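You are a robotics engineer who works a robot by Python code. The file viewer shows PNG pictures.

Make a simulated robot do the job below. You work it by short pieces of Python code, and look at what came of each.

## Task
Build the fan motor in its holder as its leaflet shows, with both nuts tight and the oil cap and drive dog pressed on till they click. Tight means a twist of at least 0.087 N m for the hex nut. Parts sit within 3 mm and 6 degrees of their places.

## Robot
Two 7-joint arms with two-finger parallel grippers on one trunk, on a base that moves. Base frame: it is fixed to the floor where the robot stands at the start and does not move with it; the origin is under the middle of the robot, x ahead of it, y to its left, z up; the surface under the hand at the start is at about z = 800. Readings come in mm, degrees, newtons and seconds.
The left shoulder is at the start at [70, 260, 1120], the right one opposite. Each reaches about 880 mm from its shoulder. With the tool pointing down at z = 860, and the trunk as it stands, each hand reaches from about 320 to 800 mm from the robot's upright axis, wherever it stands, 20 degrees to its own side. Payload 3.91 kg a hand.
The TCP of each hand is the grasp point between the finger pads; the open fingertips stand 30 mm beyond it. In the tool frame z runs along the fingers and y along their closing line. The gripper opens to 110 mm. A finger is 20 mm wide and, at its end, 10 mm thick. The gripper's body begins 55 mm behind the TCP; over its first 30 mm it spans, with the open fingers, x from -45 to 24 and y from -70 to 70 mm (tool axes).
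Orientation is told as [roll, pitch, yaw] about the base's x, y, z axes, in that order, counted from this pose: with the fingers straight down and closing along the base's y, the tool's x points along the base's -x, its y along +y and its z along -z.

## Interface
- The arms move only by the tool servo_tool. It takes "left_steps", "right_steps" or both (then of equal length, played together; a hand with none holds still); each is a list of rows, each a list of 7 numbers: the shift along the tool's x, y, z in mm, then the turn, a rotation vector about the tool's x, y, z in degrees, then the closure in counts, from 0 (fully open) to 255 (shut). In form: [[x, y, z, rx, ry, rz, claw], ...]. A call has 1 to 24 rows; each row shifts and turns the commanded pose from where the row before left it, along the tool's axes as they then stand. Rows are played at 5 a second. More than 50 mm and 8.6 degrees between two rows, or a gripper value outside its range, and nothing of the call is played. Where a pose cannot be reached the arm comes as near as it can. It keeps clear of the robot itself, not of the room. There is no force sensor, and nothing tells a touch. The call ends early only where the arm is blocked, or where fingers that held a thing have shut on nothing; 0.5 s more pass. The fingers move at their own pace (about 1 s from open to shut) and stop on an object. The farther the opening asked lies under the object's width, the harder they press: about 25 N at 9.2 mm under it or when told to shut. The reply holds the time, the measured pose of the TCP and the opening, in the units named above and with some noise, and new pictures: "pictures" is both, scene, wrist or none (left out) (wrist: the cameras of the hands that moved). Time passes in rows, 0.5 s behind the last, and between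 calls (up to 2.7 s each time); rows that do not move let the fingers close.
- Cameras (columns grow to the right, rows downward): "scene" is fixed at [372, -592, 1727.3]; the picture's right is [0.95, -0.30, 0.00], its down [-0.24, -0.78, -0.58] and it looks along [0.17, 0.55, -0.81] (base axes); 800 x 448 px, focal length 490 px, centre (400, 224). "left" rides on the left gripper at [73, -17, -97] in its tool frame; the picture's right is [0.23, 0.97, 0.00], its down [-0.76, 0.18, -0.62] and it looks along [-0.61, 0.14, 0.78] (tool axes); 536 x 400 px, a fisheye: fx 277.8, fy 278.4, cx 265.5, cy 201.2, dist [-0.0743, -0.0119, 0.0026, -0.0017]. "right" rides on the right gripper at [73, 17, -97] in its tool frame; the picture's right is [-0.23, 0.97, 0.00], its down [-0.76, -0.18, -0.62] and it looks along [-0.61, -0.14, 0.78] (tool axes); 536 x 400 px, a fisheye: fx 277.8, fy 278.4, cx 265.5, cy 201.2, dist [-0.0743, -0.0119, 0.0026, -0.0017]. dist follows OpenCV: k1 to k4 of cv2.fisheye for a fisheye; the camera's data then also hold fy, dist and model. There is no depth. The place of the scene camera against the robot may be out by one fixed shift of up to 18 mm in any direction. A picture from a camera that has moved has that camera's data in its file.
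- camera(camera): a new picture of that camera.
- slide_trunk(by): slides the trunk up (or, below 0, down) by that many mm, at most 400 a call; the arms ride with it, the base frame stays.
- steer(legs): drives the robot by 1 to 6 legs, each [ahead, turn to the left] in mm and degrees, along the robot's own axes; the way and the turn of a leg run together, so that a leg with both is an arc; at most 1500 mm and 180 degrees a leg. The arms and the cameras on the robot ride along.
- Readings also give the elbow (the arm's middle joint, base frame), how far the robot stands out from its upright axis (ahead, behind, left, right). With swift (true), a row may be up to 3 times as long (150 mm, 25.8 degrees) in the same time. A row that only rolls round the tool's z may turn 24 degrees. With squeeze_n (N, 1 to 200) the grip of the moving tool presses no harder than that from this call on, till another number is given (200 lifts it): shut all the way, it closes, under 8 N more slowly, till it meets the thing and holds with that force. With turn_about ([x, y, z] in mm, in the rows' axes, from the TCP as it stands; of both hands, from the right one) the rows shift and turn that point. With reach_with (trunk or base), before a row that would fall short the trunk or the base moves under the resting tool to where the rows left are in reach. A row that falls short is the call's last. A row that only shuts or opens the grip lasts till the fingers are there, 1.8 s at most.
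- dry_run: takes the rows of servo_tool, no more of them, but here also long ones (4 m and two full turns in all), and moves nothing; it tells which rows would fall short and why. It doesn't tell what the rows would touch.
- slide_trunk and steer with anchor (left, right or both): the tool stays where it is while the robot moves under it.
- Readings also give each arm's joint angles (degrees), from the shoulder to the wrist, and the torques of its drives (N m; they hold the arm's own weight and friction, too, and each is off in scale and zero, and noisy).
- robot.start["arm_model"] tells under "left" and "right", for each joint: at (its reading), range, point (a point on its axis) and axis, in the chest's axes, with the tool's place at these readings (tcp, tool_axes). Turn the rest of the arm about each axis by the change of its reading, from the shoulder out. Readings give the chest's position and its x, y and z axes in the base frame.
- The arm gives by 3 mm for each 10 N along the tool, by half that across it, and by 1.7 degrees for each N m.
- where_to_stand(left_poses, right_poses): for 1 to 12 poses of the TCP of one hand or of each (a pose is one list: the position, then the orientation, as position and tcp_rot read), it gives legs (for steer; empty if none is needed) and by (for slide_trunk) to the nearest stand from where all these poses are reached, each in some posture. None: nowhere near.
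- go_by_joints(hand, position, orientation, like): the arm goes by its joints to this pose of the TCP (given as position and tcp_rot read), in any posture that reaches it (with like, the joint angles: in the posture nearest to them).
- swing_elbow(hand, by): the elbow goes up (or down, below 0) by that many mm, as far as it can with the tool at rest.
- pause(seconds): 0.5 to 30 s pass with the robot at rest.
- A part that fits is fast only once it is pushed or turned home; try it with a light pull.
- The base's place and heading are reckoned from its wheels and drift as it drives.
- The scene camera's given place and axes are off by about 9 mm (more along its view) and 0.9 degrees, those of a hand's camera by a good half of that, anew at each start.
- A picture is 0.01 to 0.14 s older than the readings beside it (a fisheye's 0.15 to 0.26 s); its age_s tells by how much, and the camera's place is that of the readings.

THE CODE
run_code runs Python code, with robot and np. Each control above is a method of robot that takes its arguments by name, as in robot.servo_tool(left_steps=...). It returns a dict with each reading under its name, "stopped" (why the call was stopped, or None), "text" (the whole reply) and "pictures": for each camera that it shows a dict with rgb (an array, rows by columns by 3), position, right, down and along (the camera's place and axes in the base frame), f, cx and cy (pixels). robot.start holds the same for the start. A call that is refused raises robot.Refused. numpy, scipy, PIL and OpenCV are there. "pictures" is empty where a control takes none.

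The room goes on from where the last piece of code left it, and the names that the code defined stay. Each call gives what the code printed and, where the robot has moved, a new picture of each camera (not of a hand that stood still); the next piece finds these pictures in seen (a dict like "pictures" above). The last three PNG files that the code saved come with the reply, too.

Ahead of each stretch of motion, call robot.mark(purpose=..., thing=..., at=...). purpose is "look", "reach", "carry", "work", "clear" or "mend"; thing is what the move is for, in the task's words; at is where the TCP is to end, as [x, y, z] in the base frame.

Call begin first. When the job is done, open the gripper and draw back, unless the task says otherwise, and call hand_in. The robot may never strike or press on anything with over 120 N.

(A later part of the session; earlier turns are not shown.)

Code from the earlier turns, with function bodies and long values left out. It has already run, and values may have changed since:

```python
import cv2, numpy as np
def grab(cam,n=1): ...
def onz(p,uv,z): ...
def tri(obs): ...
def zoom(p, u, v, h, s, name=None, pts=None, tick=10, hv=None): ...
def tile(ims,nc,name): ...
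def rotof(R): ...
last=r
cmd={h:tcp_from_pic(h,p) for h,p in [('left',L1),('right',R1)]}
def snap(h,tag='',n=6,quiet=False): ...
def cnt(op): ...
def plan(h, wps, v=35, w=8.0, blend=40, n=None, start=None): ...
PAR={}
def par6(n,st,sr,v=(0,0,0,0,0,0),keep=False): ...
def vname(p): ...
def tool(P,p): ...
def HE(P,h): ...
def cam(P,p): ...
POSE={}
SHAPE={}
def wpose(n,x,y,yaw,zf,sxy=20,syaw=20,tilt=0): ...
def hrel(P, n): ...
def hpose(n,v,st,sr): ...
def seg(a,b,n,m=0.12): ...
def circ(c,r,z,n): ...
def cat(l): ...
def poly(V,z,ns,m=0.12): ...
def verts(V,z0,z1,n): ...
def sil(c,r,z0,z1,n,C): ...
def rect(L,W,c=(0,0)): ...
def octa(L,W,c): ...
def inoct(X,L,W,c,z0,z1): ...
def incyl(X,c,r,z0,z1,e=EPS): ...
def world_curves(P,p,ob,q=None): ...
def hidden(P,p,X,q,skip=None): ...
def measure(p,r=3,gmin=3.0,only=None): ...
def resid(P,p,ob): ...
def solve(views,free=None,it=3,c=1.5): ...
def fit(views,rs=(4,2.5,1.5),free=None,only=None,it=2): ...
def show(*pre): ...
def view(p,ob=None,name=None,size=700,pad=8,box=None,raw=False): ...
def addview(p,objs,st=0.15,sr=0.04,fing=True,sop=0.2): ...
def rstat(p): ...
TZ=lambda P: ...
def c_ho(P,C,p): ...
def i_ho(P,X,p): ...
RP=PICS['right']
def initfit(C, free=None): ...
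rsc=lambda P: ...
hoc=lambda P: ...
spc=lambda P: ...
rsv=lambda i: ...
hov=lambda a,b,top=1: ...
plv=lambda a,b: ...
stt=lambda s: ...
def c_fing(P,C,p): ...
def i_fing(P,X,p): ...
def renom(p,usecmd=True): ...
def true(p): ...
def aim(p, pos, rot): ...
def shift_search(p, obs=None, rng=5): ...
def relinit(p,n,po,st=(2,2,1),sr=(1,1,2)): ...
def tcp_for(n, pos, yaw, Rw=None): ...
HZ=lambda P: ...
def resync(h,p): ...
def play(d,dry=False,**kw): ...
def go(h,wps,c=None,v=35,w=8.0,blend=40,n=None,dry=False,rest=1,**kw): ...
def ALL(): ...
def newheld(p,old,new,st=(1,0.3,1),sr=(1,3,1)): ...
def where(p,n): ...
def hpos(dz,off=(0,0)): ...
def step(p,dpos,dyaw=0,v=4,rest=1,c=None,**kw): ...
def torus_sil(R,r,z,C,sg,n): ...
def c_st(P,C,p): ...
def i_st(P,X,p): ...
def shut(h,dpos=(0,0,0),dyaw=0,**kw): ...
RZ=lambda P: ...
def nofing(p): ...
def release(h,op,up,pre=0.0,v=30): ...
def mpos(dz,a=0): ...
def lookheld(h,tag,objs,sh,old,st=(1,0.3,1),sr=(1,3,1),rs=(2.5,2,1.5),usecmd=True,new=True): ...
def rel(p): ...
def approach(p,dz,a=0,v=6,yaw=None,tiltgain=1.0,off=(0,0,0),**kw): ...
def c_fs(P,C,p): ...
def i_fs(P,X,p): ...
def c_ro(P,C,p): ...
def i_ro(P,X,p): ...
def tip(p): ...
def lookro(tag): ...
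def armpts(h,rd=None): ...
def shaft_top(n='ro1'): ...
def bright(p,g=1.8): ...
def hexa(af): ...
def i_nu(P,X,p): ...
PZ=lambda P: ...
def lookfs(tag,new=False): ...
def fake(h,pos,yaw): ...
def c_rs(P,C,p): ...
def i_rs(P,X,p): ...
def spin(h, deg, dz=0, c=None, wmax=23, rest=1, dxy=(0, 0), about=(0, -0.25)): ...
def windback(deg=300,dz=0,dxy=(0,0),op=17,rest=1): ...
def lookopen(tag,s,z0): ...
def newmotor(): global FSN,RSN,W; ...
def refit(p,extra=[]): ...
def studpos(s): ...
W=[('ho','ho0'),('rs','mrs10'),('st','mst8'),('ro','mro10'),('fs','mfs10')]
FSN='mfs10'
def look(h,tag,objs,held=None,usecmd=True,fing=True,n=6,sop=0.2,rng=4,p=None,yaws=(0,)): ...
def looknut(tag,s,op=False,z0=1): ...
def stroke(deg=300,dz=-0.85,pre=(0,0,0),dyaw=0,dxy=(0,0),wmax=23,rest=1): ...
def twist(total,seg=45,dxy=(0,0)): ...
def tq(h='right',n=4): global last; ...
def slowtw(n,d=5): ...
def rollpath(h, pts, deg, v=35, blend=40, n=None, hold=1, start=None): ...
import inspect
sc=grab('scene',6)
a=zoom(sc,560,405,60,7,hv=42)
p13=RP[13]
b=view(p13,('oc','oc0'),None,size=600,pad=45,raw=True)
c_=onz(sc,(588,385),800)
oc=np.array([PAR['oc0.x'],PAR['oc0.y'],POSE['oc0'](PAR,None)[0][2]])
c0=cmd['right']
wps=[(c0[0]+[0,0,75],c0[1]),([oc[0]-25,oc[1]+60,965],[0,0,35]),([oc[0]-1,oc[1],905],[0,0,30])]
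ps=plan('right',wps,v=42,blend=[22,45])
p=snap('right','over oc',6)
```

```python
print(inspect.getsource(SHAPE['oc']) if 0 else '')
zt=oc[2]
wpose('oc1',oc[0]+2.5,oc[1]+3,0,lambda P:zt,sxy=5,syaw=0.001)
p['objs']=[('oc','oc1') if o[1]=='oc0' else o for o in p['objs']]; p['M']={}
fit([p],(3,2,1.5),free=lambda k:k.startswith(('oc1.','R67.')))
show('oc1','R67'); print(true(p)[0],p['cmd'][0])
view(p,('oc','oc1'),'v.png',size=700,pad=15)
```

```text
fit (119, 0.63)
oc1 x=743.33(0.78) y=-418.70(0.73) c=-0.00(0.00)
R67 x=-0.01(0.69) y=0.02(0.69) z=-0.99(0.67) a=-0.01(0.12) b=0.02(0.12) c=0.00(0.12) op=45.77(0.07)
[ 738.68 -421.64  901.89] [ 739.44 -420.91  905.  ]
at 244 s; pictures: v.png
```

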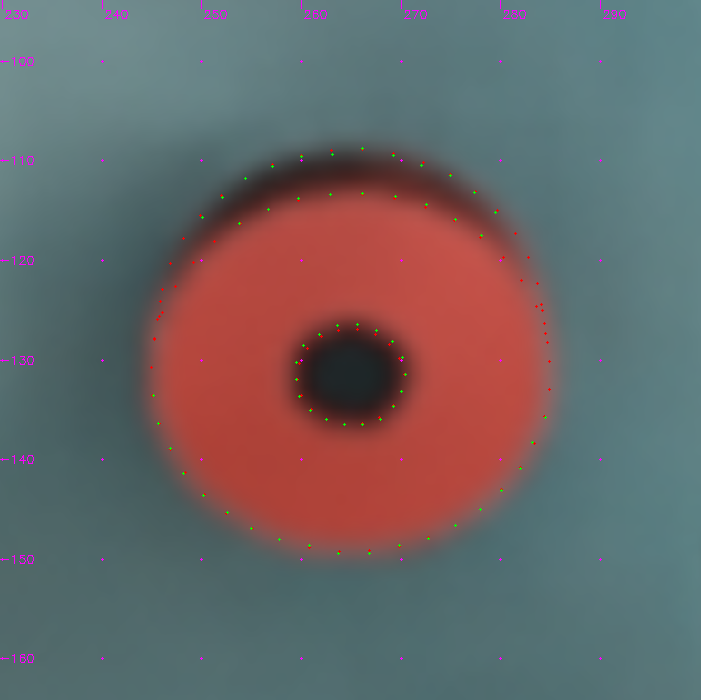

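```python
o1=where(p,'oc1')[0]
a=aim(p,[o1[0],o1[1],835.0],[0,0,30])
go('right',[(a[0]+[0,0,25],a[1]),a],v=18,blend=15,rest=2,c=cnt(42))
p=snap('right','at oc',6); renom(p,True)
addview(p,[('oc','oc1')],[1.5,1.5,2],[0.12,0.12,0.12],fing=True,sop=0.2)
fit([RP[67],p],(3,2,1.5),free=lambda k:k.startswith(('oc1.','R67.','R68.','OC.')))
show('oc1','OC','R68'); o1=where(p,'oc1')[0]; print(true(p)[0]-o1,rotof(true(p)[1]),true(p)[0]-p['cmd'][0],last['right_joint torques'])
view(p,('oc','oc1'),'v.png',size=700,pad=25)
```

```text
right 8 rows; pos [743.3, -418.2, 835.6] [0.1, -0.2, 29.9] op 41.8 q [108.2, 59.1, -130.8, 70.1, -69.0, 17.2, 88.1] chest 1120.6 t 245.3
R68 at oc tcp [ 744.11 -417.7   835.13] [ 0.19 -0.23 29.96] | err [ 0.02  0.28 -2.98] [ 0.17 -0.12 -0.16] op 41.8
fit (243, 0.72)
oc1 x=743.66(0.81) y=-418.69(0.67) c=-0.00(0.00)
OC r=15.26(0.11) h=4.28(0.05) H=10.23(0.24)
R68 x=0.22(0.71) y=0.23(0.66) z=-0.34(0.95) a=0.01(0.12) b=-0.01(0.12) c=0.00(0.12) op=41.64(0.08)
[ 0.39  0.96 36.32] [ 0.14 -0.23 29.93] [-0.03  0.25 -2.17] [21.09, -4.75, 4.6, -2.43, 0.39, -0.26, 0.0]
at 245 s; pictures: scene, right, v.png
```

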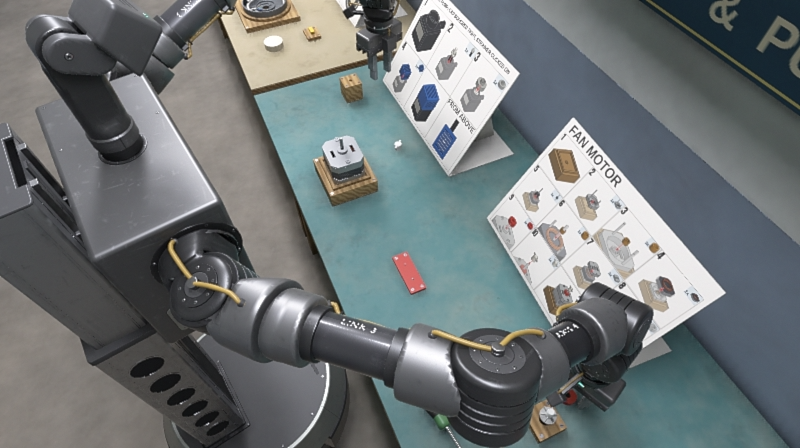

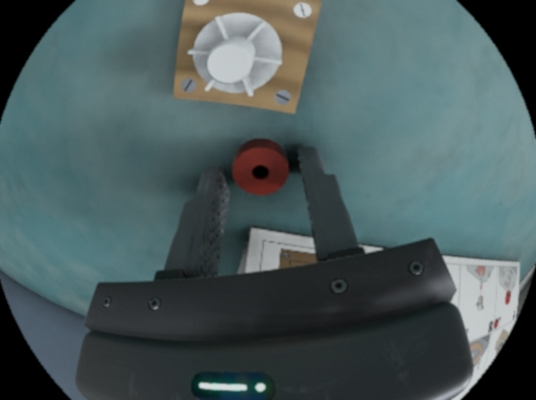

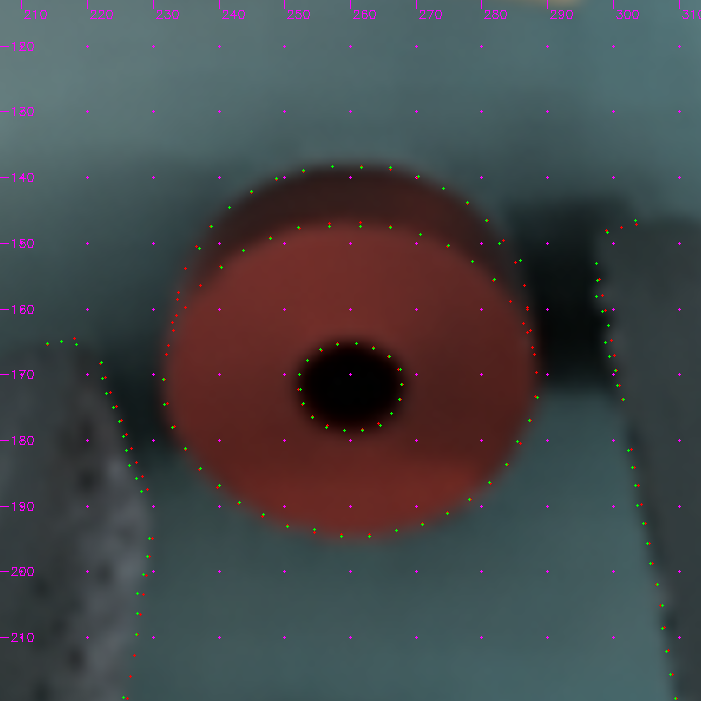

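```python
shut('right',(-0.4,-0.8,-2.6))
robot.pause(seconds=0.5)
p=snap('right','grip oc',6); renom(p,True)
hpose('ocH',[0,-0.3,-33.6,0,0,0],(2,0.4,0.7),(0.5,0.7,0.001))
addview(p,[('oc','ocH')],[1.5,1.5,2],[0.12,0.12,0.12],fing=False,sop=0.2)
fit([p],(3,2,1.5),free=lambda k:k.startswith(('ocH.',)))
show('ocH'); print(last['right_joint torques'])
view(p,('oc','ocH'),'v.png',size=700,pad=25)
```

```text
right 2 rows; pos [741.9, -419.2, 832.2] [0.1, -0.1, 29.8] op 28.9 q [107.7, 59.2, -130.6, 70.2, -68.7, 17.0, 88.2] chest 1120.6 t 246.2
R69 grip oc tcp [ 742.62 -418.84  832.49] [ 0.14 -0.18 29.86] | err [-1.07 -0.06 -3.02] [ 0.11 -0.1  -0.26] op 28.9
fit (56, 0.32)
ocH x=1.20(0.25) y=-0.48(0.10) z=-33.28(0.35) a=0.08(0.41) b=0.39(0.40) c=-0.00(0.00)
[20.39, -5.56, 4.58, -2.71, 0.37, -0.15, -0.07]
at 247 s; pictures: scene, right, v.png
```

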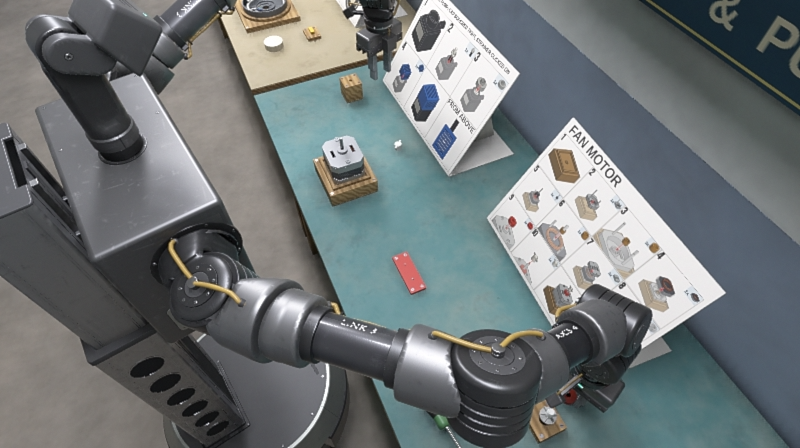

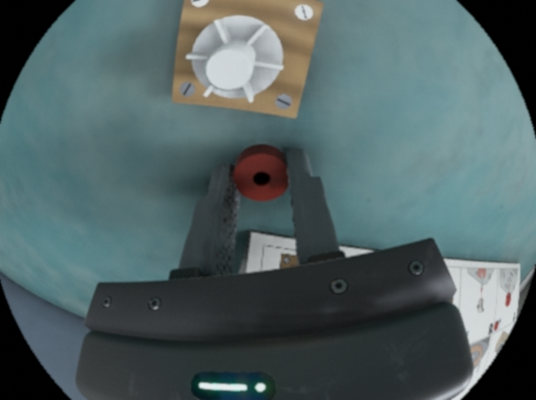

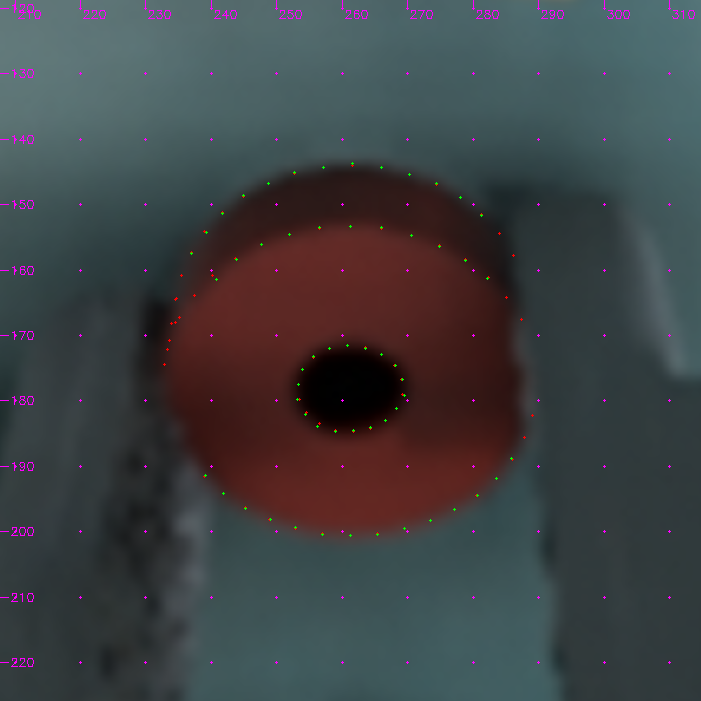

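```python
ST=shaft_top('mro10'); print(ST)
tt,RR=tcp_for('ocH',ST+[0,0,14],96)
print(tt,rotof(RR))
robot.mark(purpose='carry',thing='oil cap',at=[float(tt[0]),float(tt[1]),941.0])
c0=cmd['right']
wps=[(c0[0]+[0,0,100],[0,0,31]),(tt+[20,-60,16],[0,0,92]),(tt+[0,0,1.5],[0,0,96])]
ps=plan('right',wps,v=42,blend=[45,40])
print(len(ps),[ (np.round(a).tolist(),round(rotof(b)[2])) for a,b in ps])
play({'right':(ps+[ps[-1]]*min(2,max(0,24-len(ps))),255)})
p=lookheld('right','oc over shaft',W,'oc','ocH',st=(0.5,0.2,0.5),sr=(0.3,1.0,0.001))
print('cap-shaft',where(p,p['held'])[0]-ST,where(p,p['held'])[1])
view(p,('oc',p['held']),'v.png',size=800,pad=60)
```

```text
[478.97 224.31 943.03]
[478.6  222.84 990.3 ] [-0.08 -0.39 96.  ]
21 [([744.0, -419.0, 849.0], 30), ([744.0, -419.0, 877.0], 30), ([742.0, -414.0, 917.0], 31), ([729.0, -383.0, 940.0], 35), ([713.0, -346.0, 944.0], 39), ([697.0, -308.0, 949.0], 43), ([681.0, -270.0, 954.0], 47), ([665.0, -232.0, 958.0], 51), ([649.0, -194.0, 963.0], 55), ([633.0, -157.0, 967.0], 59), ([617.0, -119.0, 972.0], 62), ([601.0, -81.0, 977.0], 66), ([585.0, -43.0, 981.0], 70), ([569.0, -5.0, 986.0], 74), ([554.0, 33.0, 990.0], 78), ([538.0, 70.0, 995.0], 82), ([522.0, 108.0, 1000.0], 86), ([506.0, 146.0, 1003.0], 90), ([491.0, 185.0, 1000.0], 93), ([483.0, 210.0, 995.0], 95), ([479.0, 223.0, 992.0], 96)]
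right 23 rows; pos [478.8, 222.6, 989.1] [-0.1, -0.2, 95.9] op 28.9 q [123.2, -12.4, -107.3, 89.6, -64.9, 32.4, 115.4] chest 1120.0 t 251.4
R70 oc over shaft (199, 0.51) true [477.64 220.15 989.92] [-0.29 -0.14 96.08] | -cmd [-0.96 -2.69 -1.88] [ 0.17 -0.28  0.08] op 28.9 age 0.225
fit (255, 0.49)
oc_R70 x=1.31(0.21) y=-0.52(0.08) z=-33.49(0.29) a=0.13(0.28) b=0.34(0.42) c=-0.00(0.00)
R70 x=-1.56(0.13) y=-2.61(0.15) z=-0.72(0.20) a=0.03(0.07) b=-0.19(0.06) c=0.06(0.06) op=28.90(0.00)
R70 part vs motor [ -0.22  -2.03 116.76] [ -0.19  -0.18 179.26] tq [20.92, 6.92, 4.63, -4.09, 0.49, -0.29, 0.01]
cap-shaft [-0.78 -2.71 13.41] [-0.19 -0.18 96.08]
at 251 s; pictures: scene, right, v.png
```

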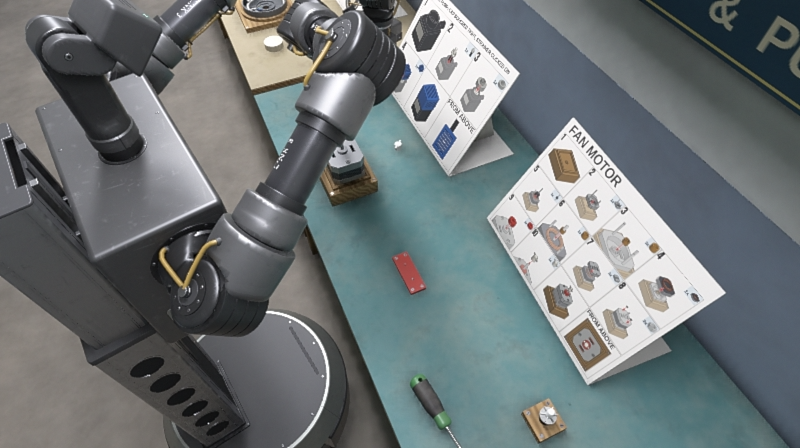

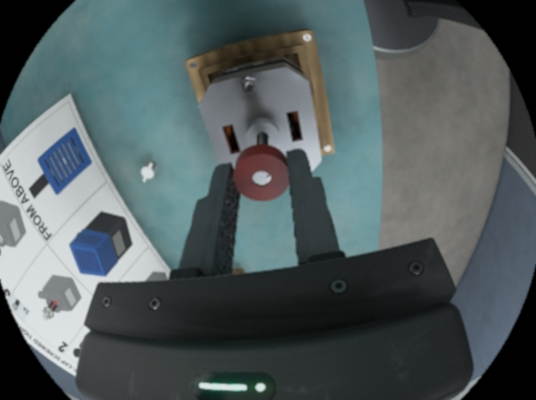

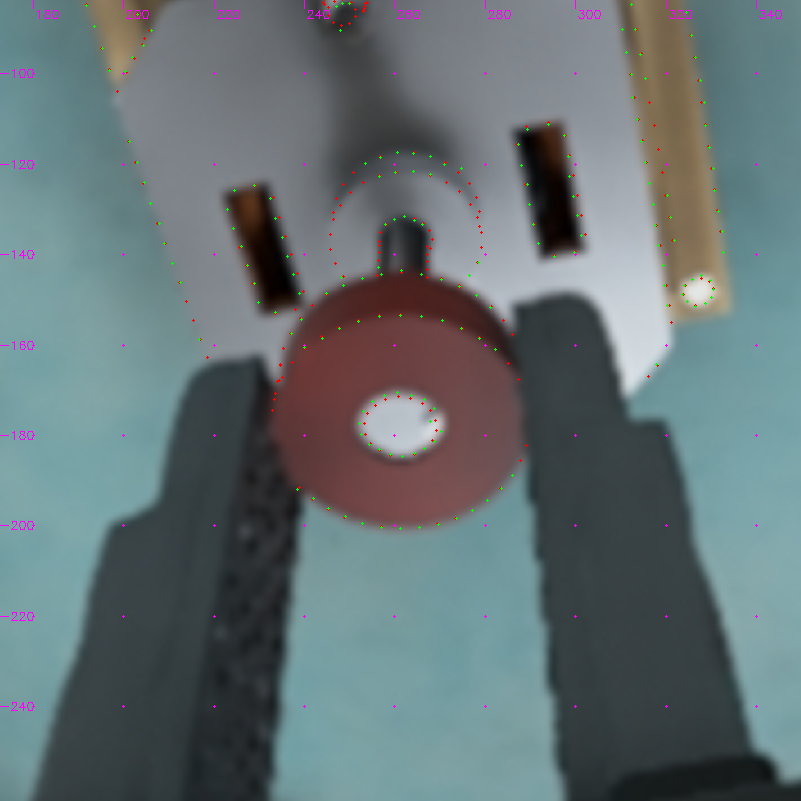

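```python
step(p,(0.8,2.7,-18),v=7,rest=2)
p=lookheld('right','oc near shaft',W,'oc','oc_R70',st=(0.3,0.1,0.3),sr=(0.3,1.0,0.001))
print('cap-shaft',where(p,p['held'])[0]-ST,where(p,p['held'])[1])
view(p,('oc',p['held']),'v.png',size=800,pad=30)
```

```text
right 7 rows; pos [479.8, 225.9, 971.7] [-0.1, -0.2, 95.9] op 28.9 q [121.1, -13.1, -108.2, 89.3, -64.3, 30.4, 115.6] chest 1120.0 t 252.9
R71 oc near shaft (177, 0.65) true [478.36 223.75 972.07] [-0.34 -0.1  96.04] | -cmd [-1.04 -1.79 -1.73] [ 0.14 -0.32  0.04] op 28.9 age 0.227
fit (232, 0.68)
oc_R71 x=1.33(0.15) y=-0.53(0.07) z=-33.57(0.21) a=0.14(0.27) b=0.41(0.38) c=-0.00(0.00)
R71 x=-1.58(0.12) y=-2.00(0.13) z=-0.39(0.19) a=-0.06(0.07) b=-0.26(0.06) c=0.08(0.06) op=28.90(0.00)
R71 part vs motor [ 0.5   1.59 98.84] [ -0.3   -0.23 179.22] tq [21.61, 6.83, 4.55, -3.97, 0.39, -0.26, -0.02]
cap-shaft [-0.05  0.92 -4.51] [-0.3  -0.23 96.04]
at 253 s; pictures: scene, right, v.png
```

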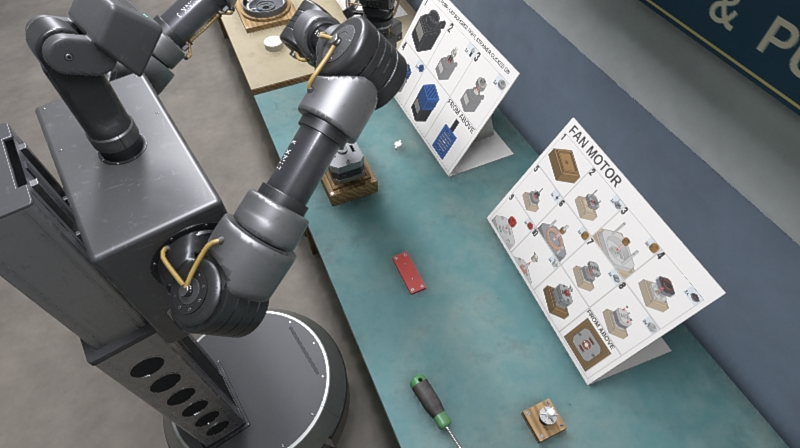

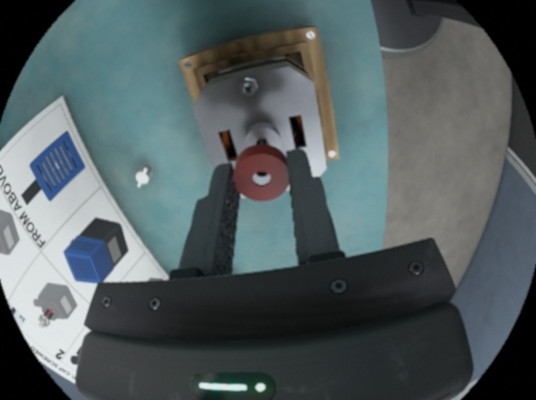

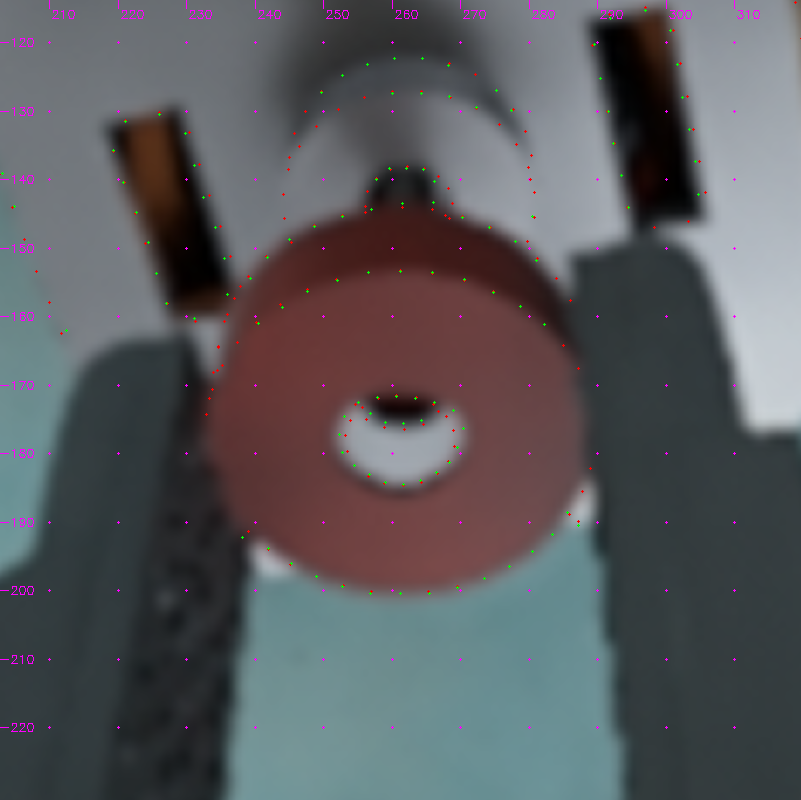

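```python
c0=cmd['right']
go('right',[(c0[0]+[0,-0.9,-2],c0[1]),(c0[0]+[0,-0.9,-9],c0[1])],v=3,blend=1,rest=2)
p=lookheld('right','oc on shaft',W,'oc','oc_R71',st=(0.3,0.1,0.5),sr=(0.3,2.0,0.001))
print('cap-shaft',where(p,p['held'])[0]-ST,where(p,p['held'])[1])
fsT,fsR=POSE[FSN](PAR,None); print('fs',fsT, 'cap-fs',where(p,p['held'])[0]-fsT)
view(p,('oc',p['held']),'v.png',size=800,pad=30)
```

```text
right 8 rows; pos [479.2, 224.5, 962.5] [-0.1, -0.2, 95.9] op 28.9 q [120.1, -13.1, -108.5, 89.7, -64.1, 29.3, 115.9] chest 1120.0 t 254.6
R72 oc on shaft (197, 0.66) true [478.69 223.13 962.35] [-0.29 -0.24 96.01] | -cmd [-0.71 -1.5  -2.44] [ 0.26 -0.26  0.01] op 28.9 age 0.229
fit (235, 0.58)
oc_R72 x=1.40(0.18) y=-0.52(0.07) z=-33.72(0.27) a=0.09(0.27) b=0.62(0.47) c=-0.00(0.00)
R72 x=-1.17(0.11) y=-1.92(0.12) z=-1.16(0.16) a=0.08(0.06) b=-0.20(0.06) c=0.02(0.06) op=28.90(0.00)
R72 part vs motor [ 0.82  1.12 88.95] [ -0.36  -0.22 179.19] tq [22.21, 6.83, 4.53, -3.98, 0.39, -0.2, -0.04]
cap-shaft [  0.26   0.44 -14.4 ] [-0.36 -0.22 96.01]
fs [478.55 223.59 883.45] cap-fs [ 0.69  1.15 45.17]
at 255 s; pictures: scene, right, v.png
```

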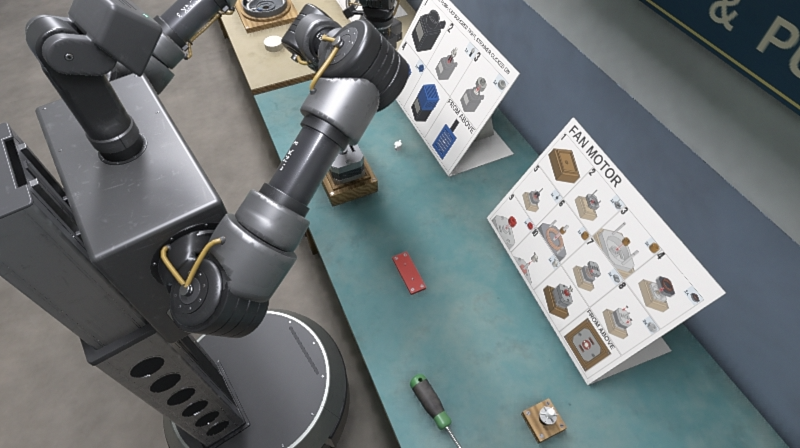

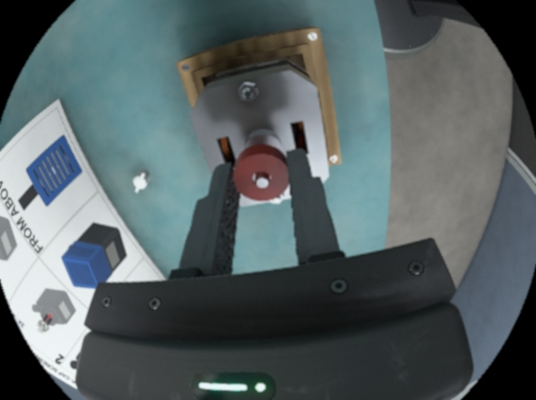

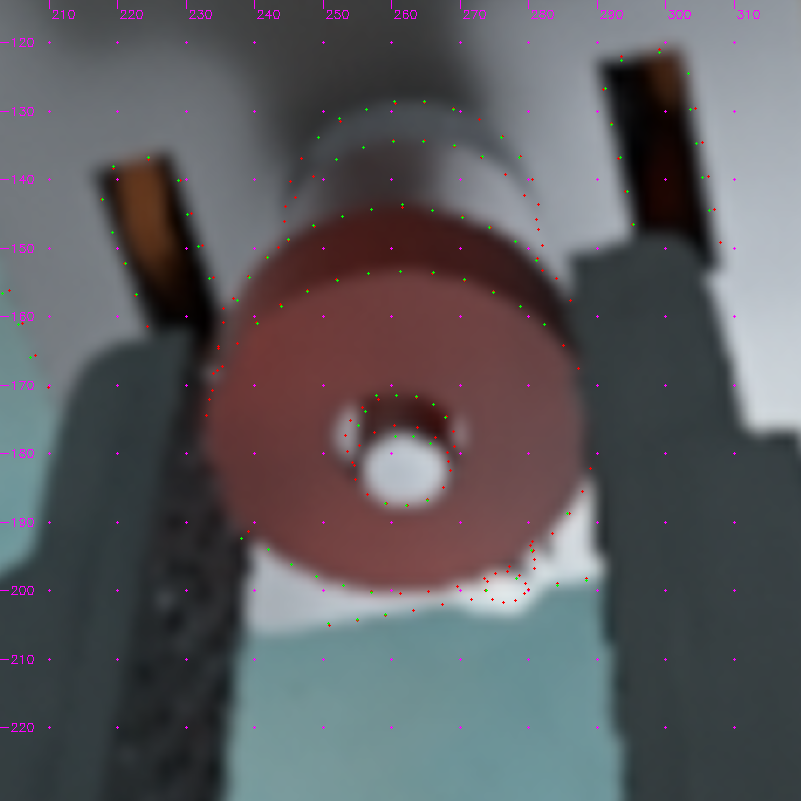

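```python
c0=cmd['right']
go('right',[(c0[0]+[-0.5,-0.9,-12],c0[1]),(c0[0]+[-0.5,-0.9,-19.5],c0[1])],v=5,blend=3,rest=2)
p=lookheld('right','oc on boss',W,'oc','oc_R72',st=(0.3,0.1,0.7),sr=(0.3,2.0,0.001))
print('cap-fs',where(p,p['held'])[0]-fsT-[0,0,PAR['FS.H']])
view(p,('oc',p['held']),'v.png',size=800,pad=30)
```

```text
right 8 rows; pos [478.9, 223.2, 943.1] [-0.1, -0.2, 95.9] op 28.8 q [117.9, -13.3, -109.2, 90.4, -63.5, 26.8, 116.5] chest 1120.0 t 256.3
R73 oc on boss (229, 0.77) true [478.48 221.94 943.13] [-0.25 -0.28 96.  ] | -cmd [-0.42 -1.79 -2.16] [ 0.3  -0.22 -0.  ] op 28.8 age 0.231
fit (258, 0.74)
oc_R73 x=1.31(0.23) y=-0.55(0.07) z=-33.62(0.30) a=0.11(0.27) b=0.41(0.54) c=-0.00(0.00)
R73 x=-0.81(0.07) y=-1.96(0.09) z=-1.19(0.12) a=0.15(0.05) b=-0.17(0.05) c=0.03(0.06) op=28.80(0.00)
R73 part vs motor [ 0.58 -0.14 69.81] [ -0.11  -0.16 179.17] tq [21.53, 5.88, 4.42, -3.77, 0.29, -0.12, -0.08]
cap-fs [ 0.45 -0.1   6.2 ]
at 256 s; pictures: scene, right, v.png
```

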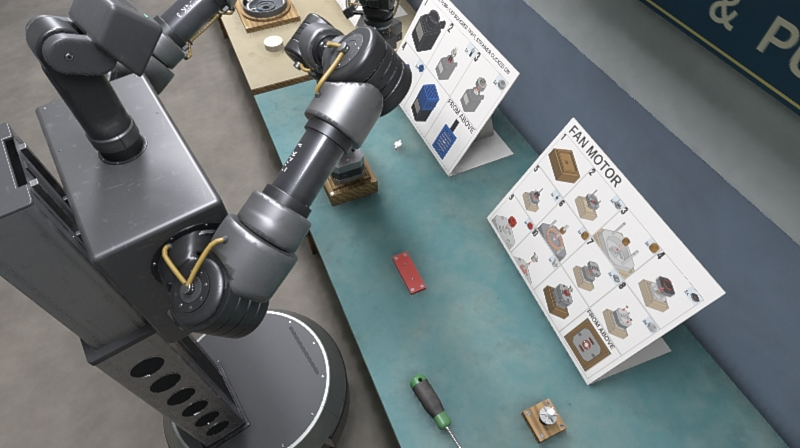

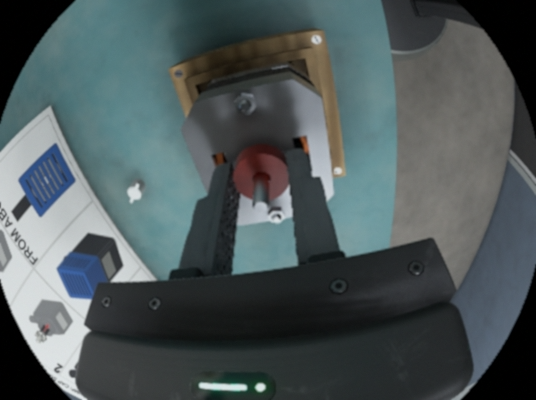

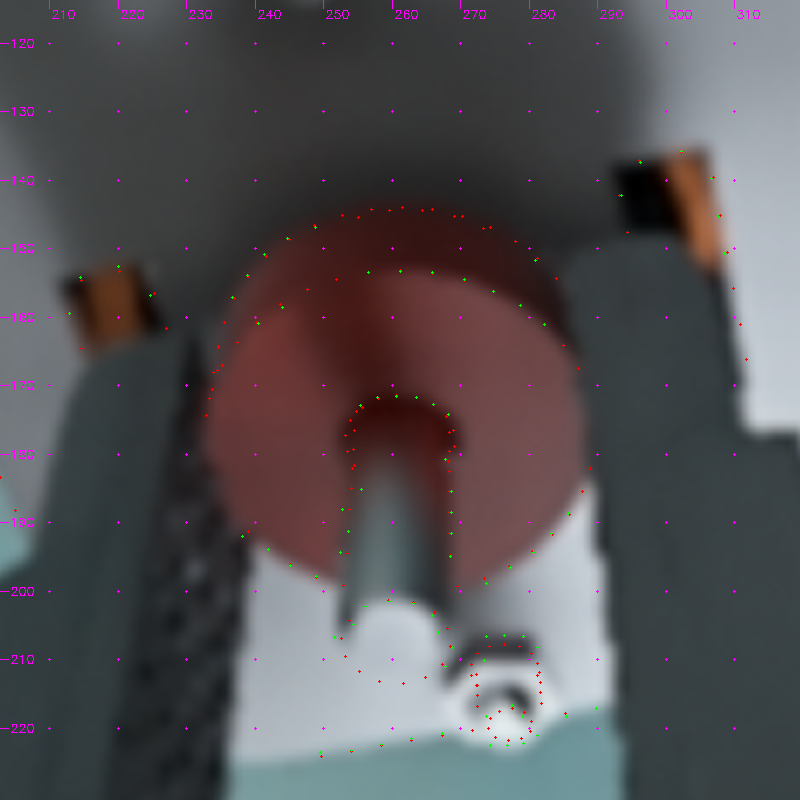

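```python
robot.mark(purpose='work',thing='oil cap',at=[478.3,222.0,937.0])
step(p,(-0.2,0,-11),v=2.5,rest=2)
p=lookheld('right','oc pressed',W,'oc','oc_R73',st=(0.3,0.1,1.5),sr=(0.3,2.0,0.001),usecmd=False)
print('cap-fs',where(p,p['held'])[0]-fsT-[0,0,PAR['FS.H']])
view(p,('oc',p['held']),'v.png',size=800,pad=30)
```

```text
right 9 rows; pos [479.1, 225.1, 936.4] [-0.2, -0.4, 96.0] op 28.8 q [117.1, -13.4, -109.5, 90.5, -63.3, 25.8, 116.7] chest 1120.4 t 258.2
R74 oc pressed (232, 0.75) true [478.29 222.83 936.33] [-0.38 -0.42 96.  ] | -cmd [-0.41 -0.91  2.03] [ 0.46 -0.34 -0.01] op 28.8 age 0.233
fit (269, 0.66)
oc_R74 x=1.23(0.23) y=-0.53(0.07) z=-33.55(0.32) a=0.05(0.27) b=0.50(0.49) c=-0.00(0.00)
R74 x=-0.87(0.06) y=-2.49(0.07) z=-0.48(0.12) a=0.08(0.05) b=-0.13(0.05) c=0.01(0.05) op=28.80(0.00)
R74 part vs motor [ 0.47  0.75 63.14] [ -0.04  -0.34 179.17] tq [17.87, 4.3, 2.17, -1.73, 0.08, 0.19, -0.02]
cap-fs [ 0.33  0.79 -0.46]
at 258 s; pictures: scene, right, v.png
```

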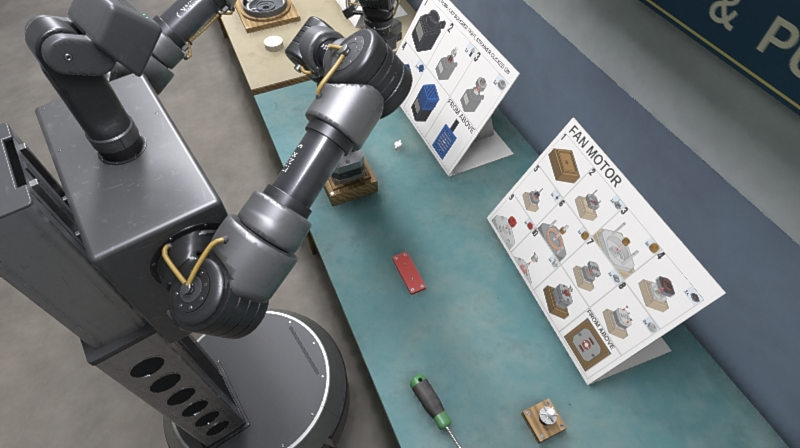

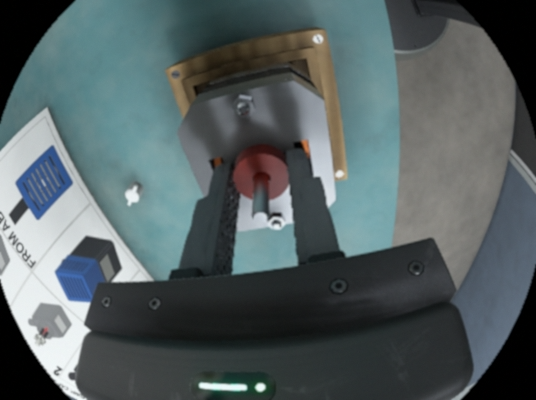

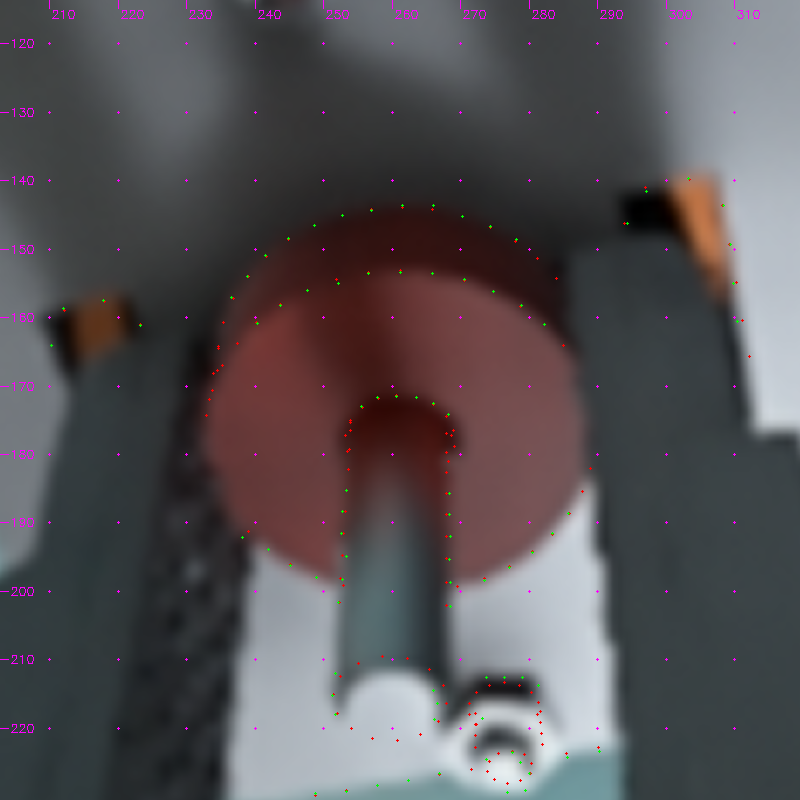

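```python
step(p,(0,0,-3),v=2.5,rest=1)
p=lookheld('right','oc pressed2',W,'oc','oc_R74',st=(0.3,0.1,1.5),sr=(0.3,2.0,0.001),usecmd=False)
print('cap-fs',where(p,p['held'])[0]-fsT-[0,0,PAR['FS.H']])
step(p,(0,0,9.0),v=3,rest=2)
p=lookheld('right','oc pulled',W,'oc',p['held'],st=(0.3,0.1,1.5),sr=(0.3,2.0,0.001),usecmd=False)
print('cap-fs',where(p,p['held'])[0]-fsT-[0,0,PAR['FS.H']],cmd['right'][0])
view(p,('oc',p['held']),'v.png',size=800,pad=30)
```

```text
right 4 rows; pos [479.1, 226.1, 934.3] [-0.3, -0.4, 96.1] op 28.9 q [116.8, -13.5, -109.6, 90.3, -63.3, 25.5, 116.5] chest 1120.5 t 259.1
R75 oc pressed2 (237, 0.66) true [478.36 223.17 935.3 ] [-0.51 -0.46 96.06] | -cmd [-0.34 -0.57  4.  ] [ 0.51 -0.46  0.06] op 28.9 age 0.234
fit (258, 0.65)
oc_R75 x=1.24(0.26) y=-0.54(0.08) z=-33.33(0.35) a=0.06(0.28) b=0.84(0.56) c=-0.00(0.00)
R75 x=-1.11(0.06) y=-2.73(0.07) z=0.46(0.11) a=0.08(0.05) b=-0.13(0.04) c=-0.04(0.05) op=28.90(0.00)
R75 part vs motor [ 0.61  1.12 62.32] [ -0.34  -0.48 179.23] tq [15.31, 3.14, 1.24, -0.87, 0.25, 0.13, 0.05]
cap-fs [ 0.48  1.16 -1.29]
right 8 rows; pos [478.5, 224.7, 938.9] [0.0, -0.1, 96.0] op 28.5 q [117.2, -13.4, -109.3, 90.3, -63.6, 26.1, 116.5] chest 1119.5 t 260.9
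R76 oc pulled (232, 0.73) true [478.27 222.71 938.09] [-0.29 -0.27 96.02] | -cmd [-0.43 -1.03 -2.21] [ 0.3  -0.26  0.02] op 28.5 age 0.236
fit (269, 0.67)
oc_R76 x=1.26(0.24) y=-0.52(0.07) z=-32.78(0.33) a=0.02(0.27) b=0.94(0.50) c=-0.00(0.00)
R76 x=-1.41(0.06) y=-2.52(0.08) z=-0.32(0.11) a=0.20(0.05) b=-0.23(0.05) c=0.02(0.05) op=28.50(0.00)
R76 part vs motor [ 0.39  0.56 65.62] [ -0.63  -0.34 179.2 ] tq [22.21, 5.9, 4.19, -3.44, 0.12, -0.05, -0.06]
cap-fs [0.26 0.6  2.01] [478.7  223.74 940.3 ]
at 261 s; pictures: scene, v.png
```

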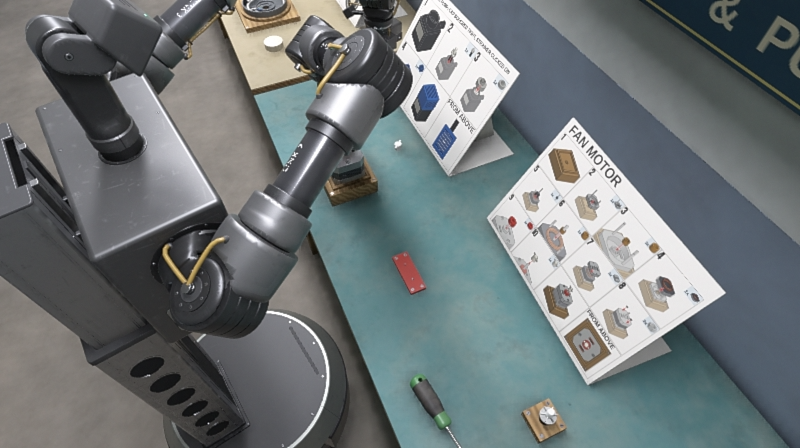

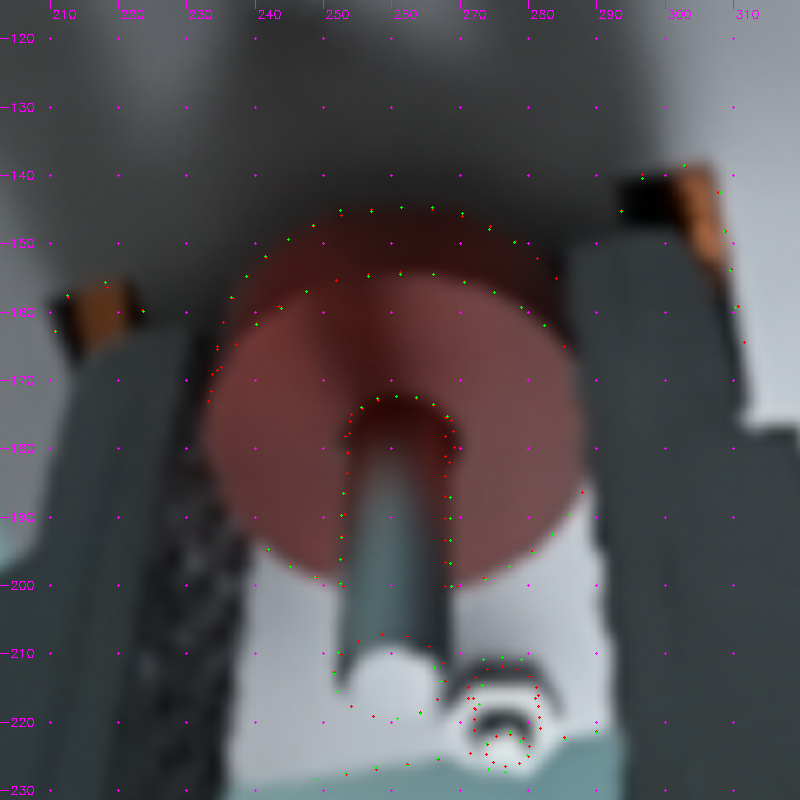

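```python
ims=[zoom(RP[i],262,165,62,5,hv=72) for i in (73,74,75,76)]
tile([bright(i) if False else i for i in ims],2,'v.png')
# track small patches between pictures
def track(a,b,u,v,h=9):
    A=cv2.cvtColor(a['rgb'],cv2.COLOR_RGB2GRAY).astype(np.float32); B=cv2.cvtColor(b['rgb'],cv2.COLOR_RGB2GRAY).astype(np.float32)
    s=8; T=cv2.resize(A[v-h:v+h+1,u-h:u+h+1],None,fx=s,fy=s,interpolation=cv2.INTER_CUBIC); m=8
    S=cv2.resize(B[v-h-m:v+h+1+m,u-h-m:u+h+1+m],None,fx=s,fy=s,interpolation=cv2.INTER_CUBIC)
    r=cv2.matchTemplate(S,T,cv2.TM_CCOEFF_NORMED); _,mx,_,l=cv2.minMaxLoc(r); return np.round([l[0]/s-m,l[1]/s-m,mx],2)
for nm,(u,v) in dict(nut2=(277,221),nut1=(244,106),screwR=(340,173),screwT=(317,39),shaft=(259,214),capedge=(250,152),dog=(133,194)).items():
    print(nm,[track(RP[74],RP[i],u,v,6).tolist() for i in (73,75,76)])
```

```text
nut2 [[0.25, -6.25, 0.92], [0.5, 0.62, 0.91], [0.12, -1.75, 0.97]]
nut1 [[1.38, -2.88, 0.64], [0.25, 0.0, 0.96], [0.62, -1.0, 0.9]]
screwR [[-1.62, -3.25, 0.96], [0.38, 0.38, 0.96], [-0.62, -0.5, 0.97]]
screwT [[-1.62, 0.62, 0.99], [0.75, -0.38, 0.99], [-0.5, 0.12, 0.99]]
shaft [[0.88, -8.0, 0.8], [0.0, 0.88, 0.98], [0.38, -2.38, 0.99]]
capedge [[1.5, 0.62, 0.83], [1.0, 0.38, 0.92], [1.62, 0.25, 0.94]]
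dog [[2.25, -2.88, 1.0], [-0.25, 0.0, 1.0], [0.5, -0.5, 1.0]]
at 261 s; pictures: v.png
```

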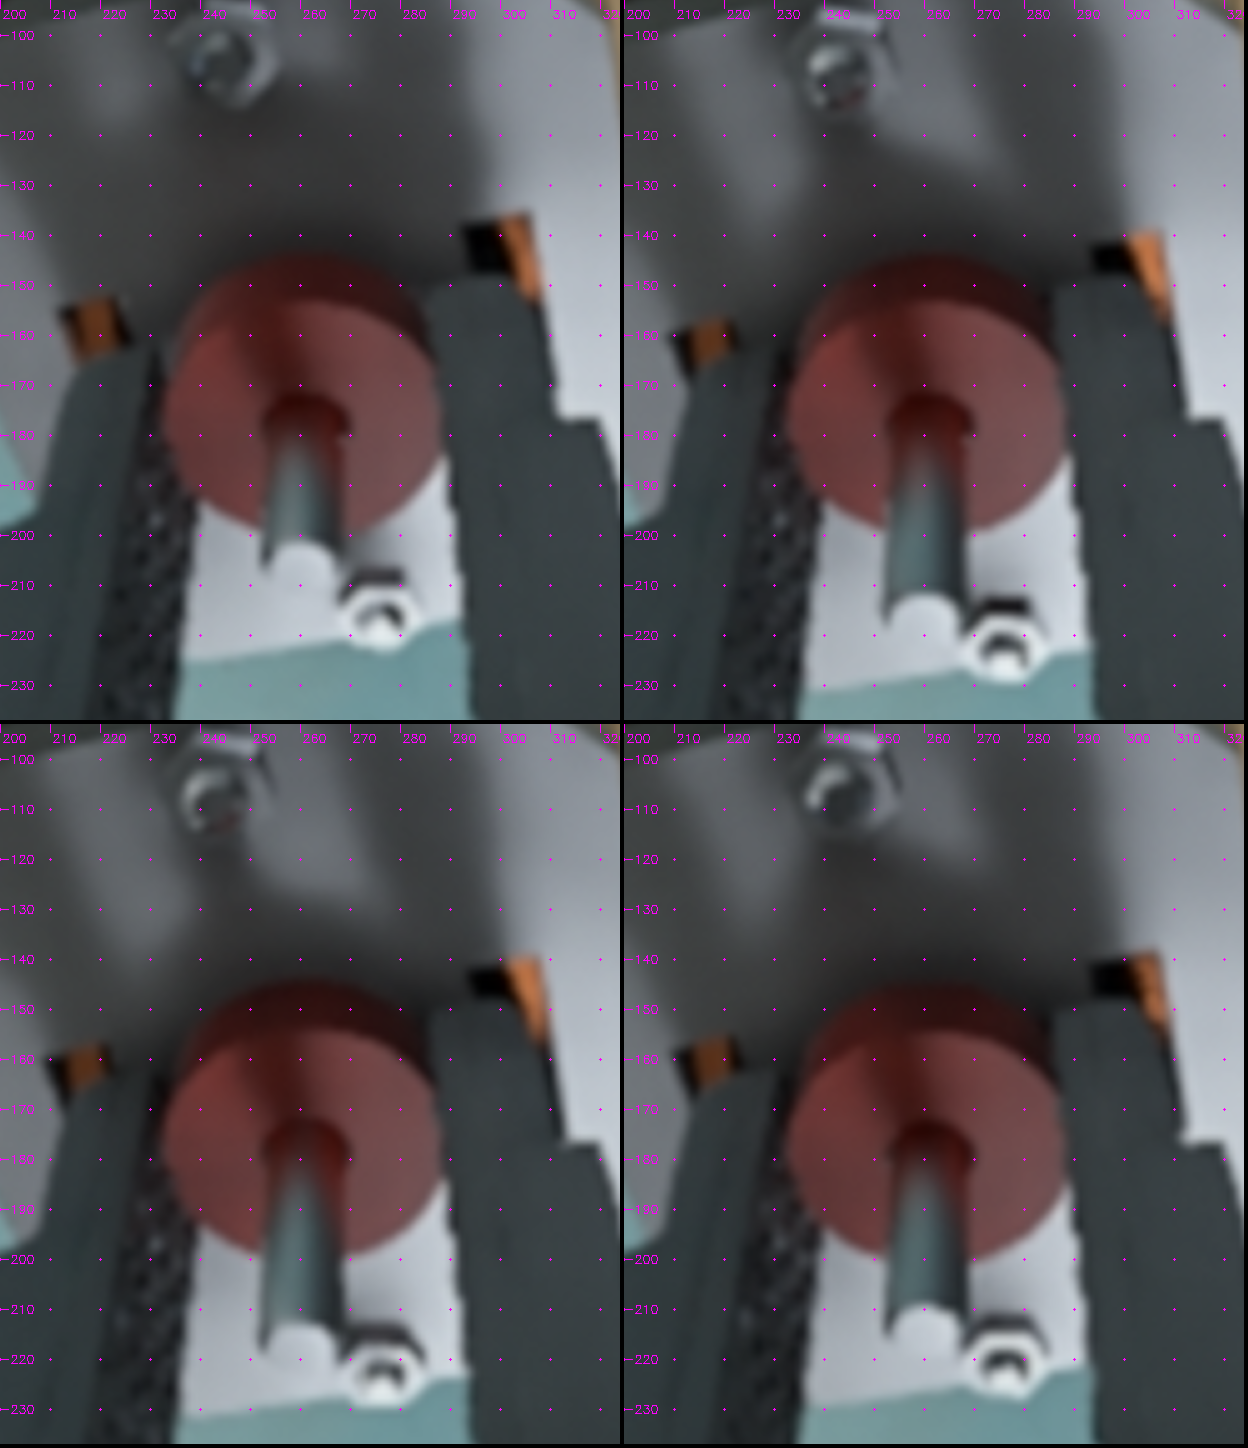

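```python
step(p,(0,0,3.5),v=3,rest=1)
print(last['right_joint torques'])
if last['right_joint torques'][0]<23.6:
    step(p,(-0.2,-0.3,6.5),v=4,rest=2)
p=lookheld('right','oc lifted',W,'oc',p['held'],st=(0.3,0.1,1.0),sr=(0.3,2.0,0.001))
print('cap-fs',where(p,p['held'])[0]-fsT-[0,0,PAR['FS.H']],cmd['right'][0])
view(p,('oc',p['held']),'v.png',size=800,pad=30)
```

```text
right 4 rows; pos [479.6, 223.8, 940.1] [-0.1, -0.2, 96.0] op 28.5 q [117.4, -13.3, -109.1, 90.4, -63.8, 26.3, 116.5] chest 1119.5 t 261.8
[22.69, 6.93, 4.56, -3.51, -0.09, 0.15, -0.07]
right 6 rows; pos [479.5, 223.9, 947.2] [0.0, -0.1, 96.0] op 28.5 q [118.1, -13.2, -108.7, 90.2, -64.2, 27.1, 116.2] chest 1119.5 t 263.1
R77 oc lifted (225, 0.77) true [478.41 222.04 947.13] [-0.2  -0.25 95.99] | -cmd [-0.09 -1.4  -3.17] [ 0.27 -0.18 -0.01] op 28.5 age 0.238
fit (254, 0.67)
oc_R77 x=1.39(0.24) y=-0.50(0.08) z=-32.82(0.32) a=0.04(0.28) b=0.74(0.56) c=-0.00(0.00)
R77 x=-0.93(0.09) y=-2.06(0.09) z=-1.18(0.13) a=0.19(0.06) b=-0.13(0.06) c=0.06(0.06) op=28.50(0.00)
R77 part vs motor [ 0.45 -0.01 74.6 ] [ -0.47  -0.21 179.18] tq [22.28, 6.59, 4.45, -3.8, 0.39, -0.2, -0.04]
cap-fs [ 0.31  0.03 10.99] [478.5  223.44 950.3 ]
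at 263 s; pictures: scene, right, v.png
```

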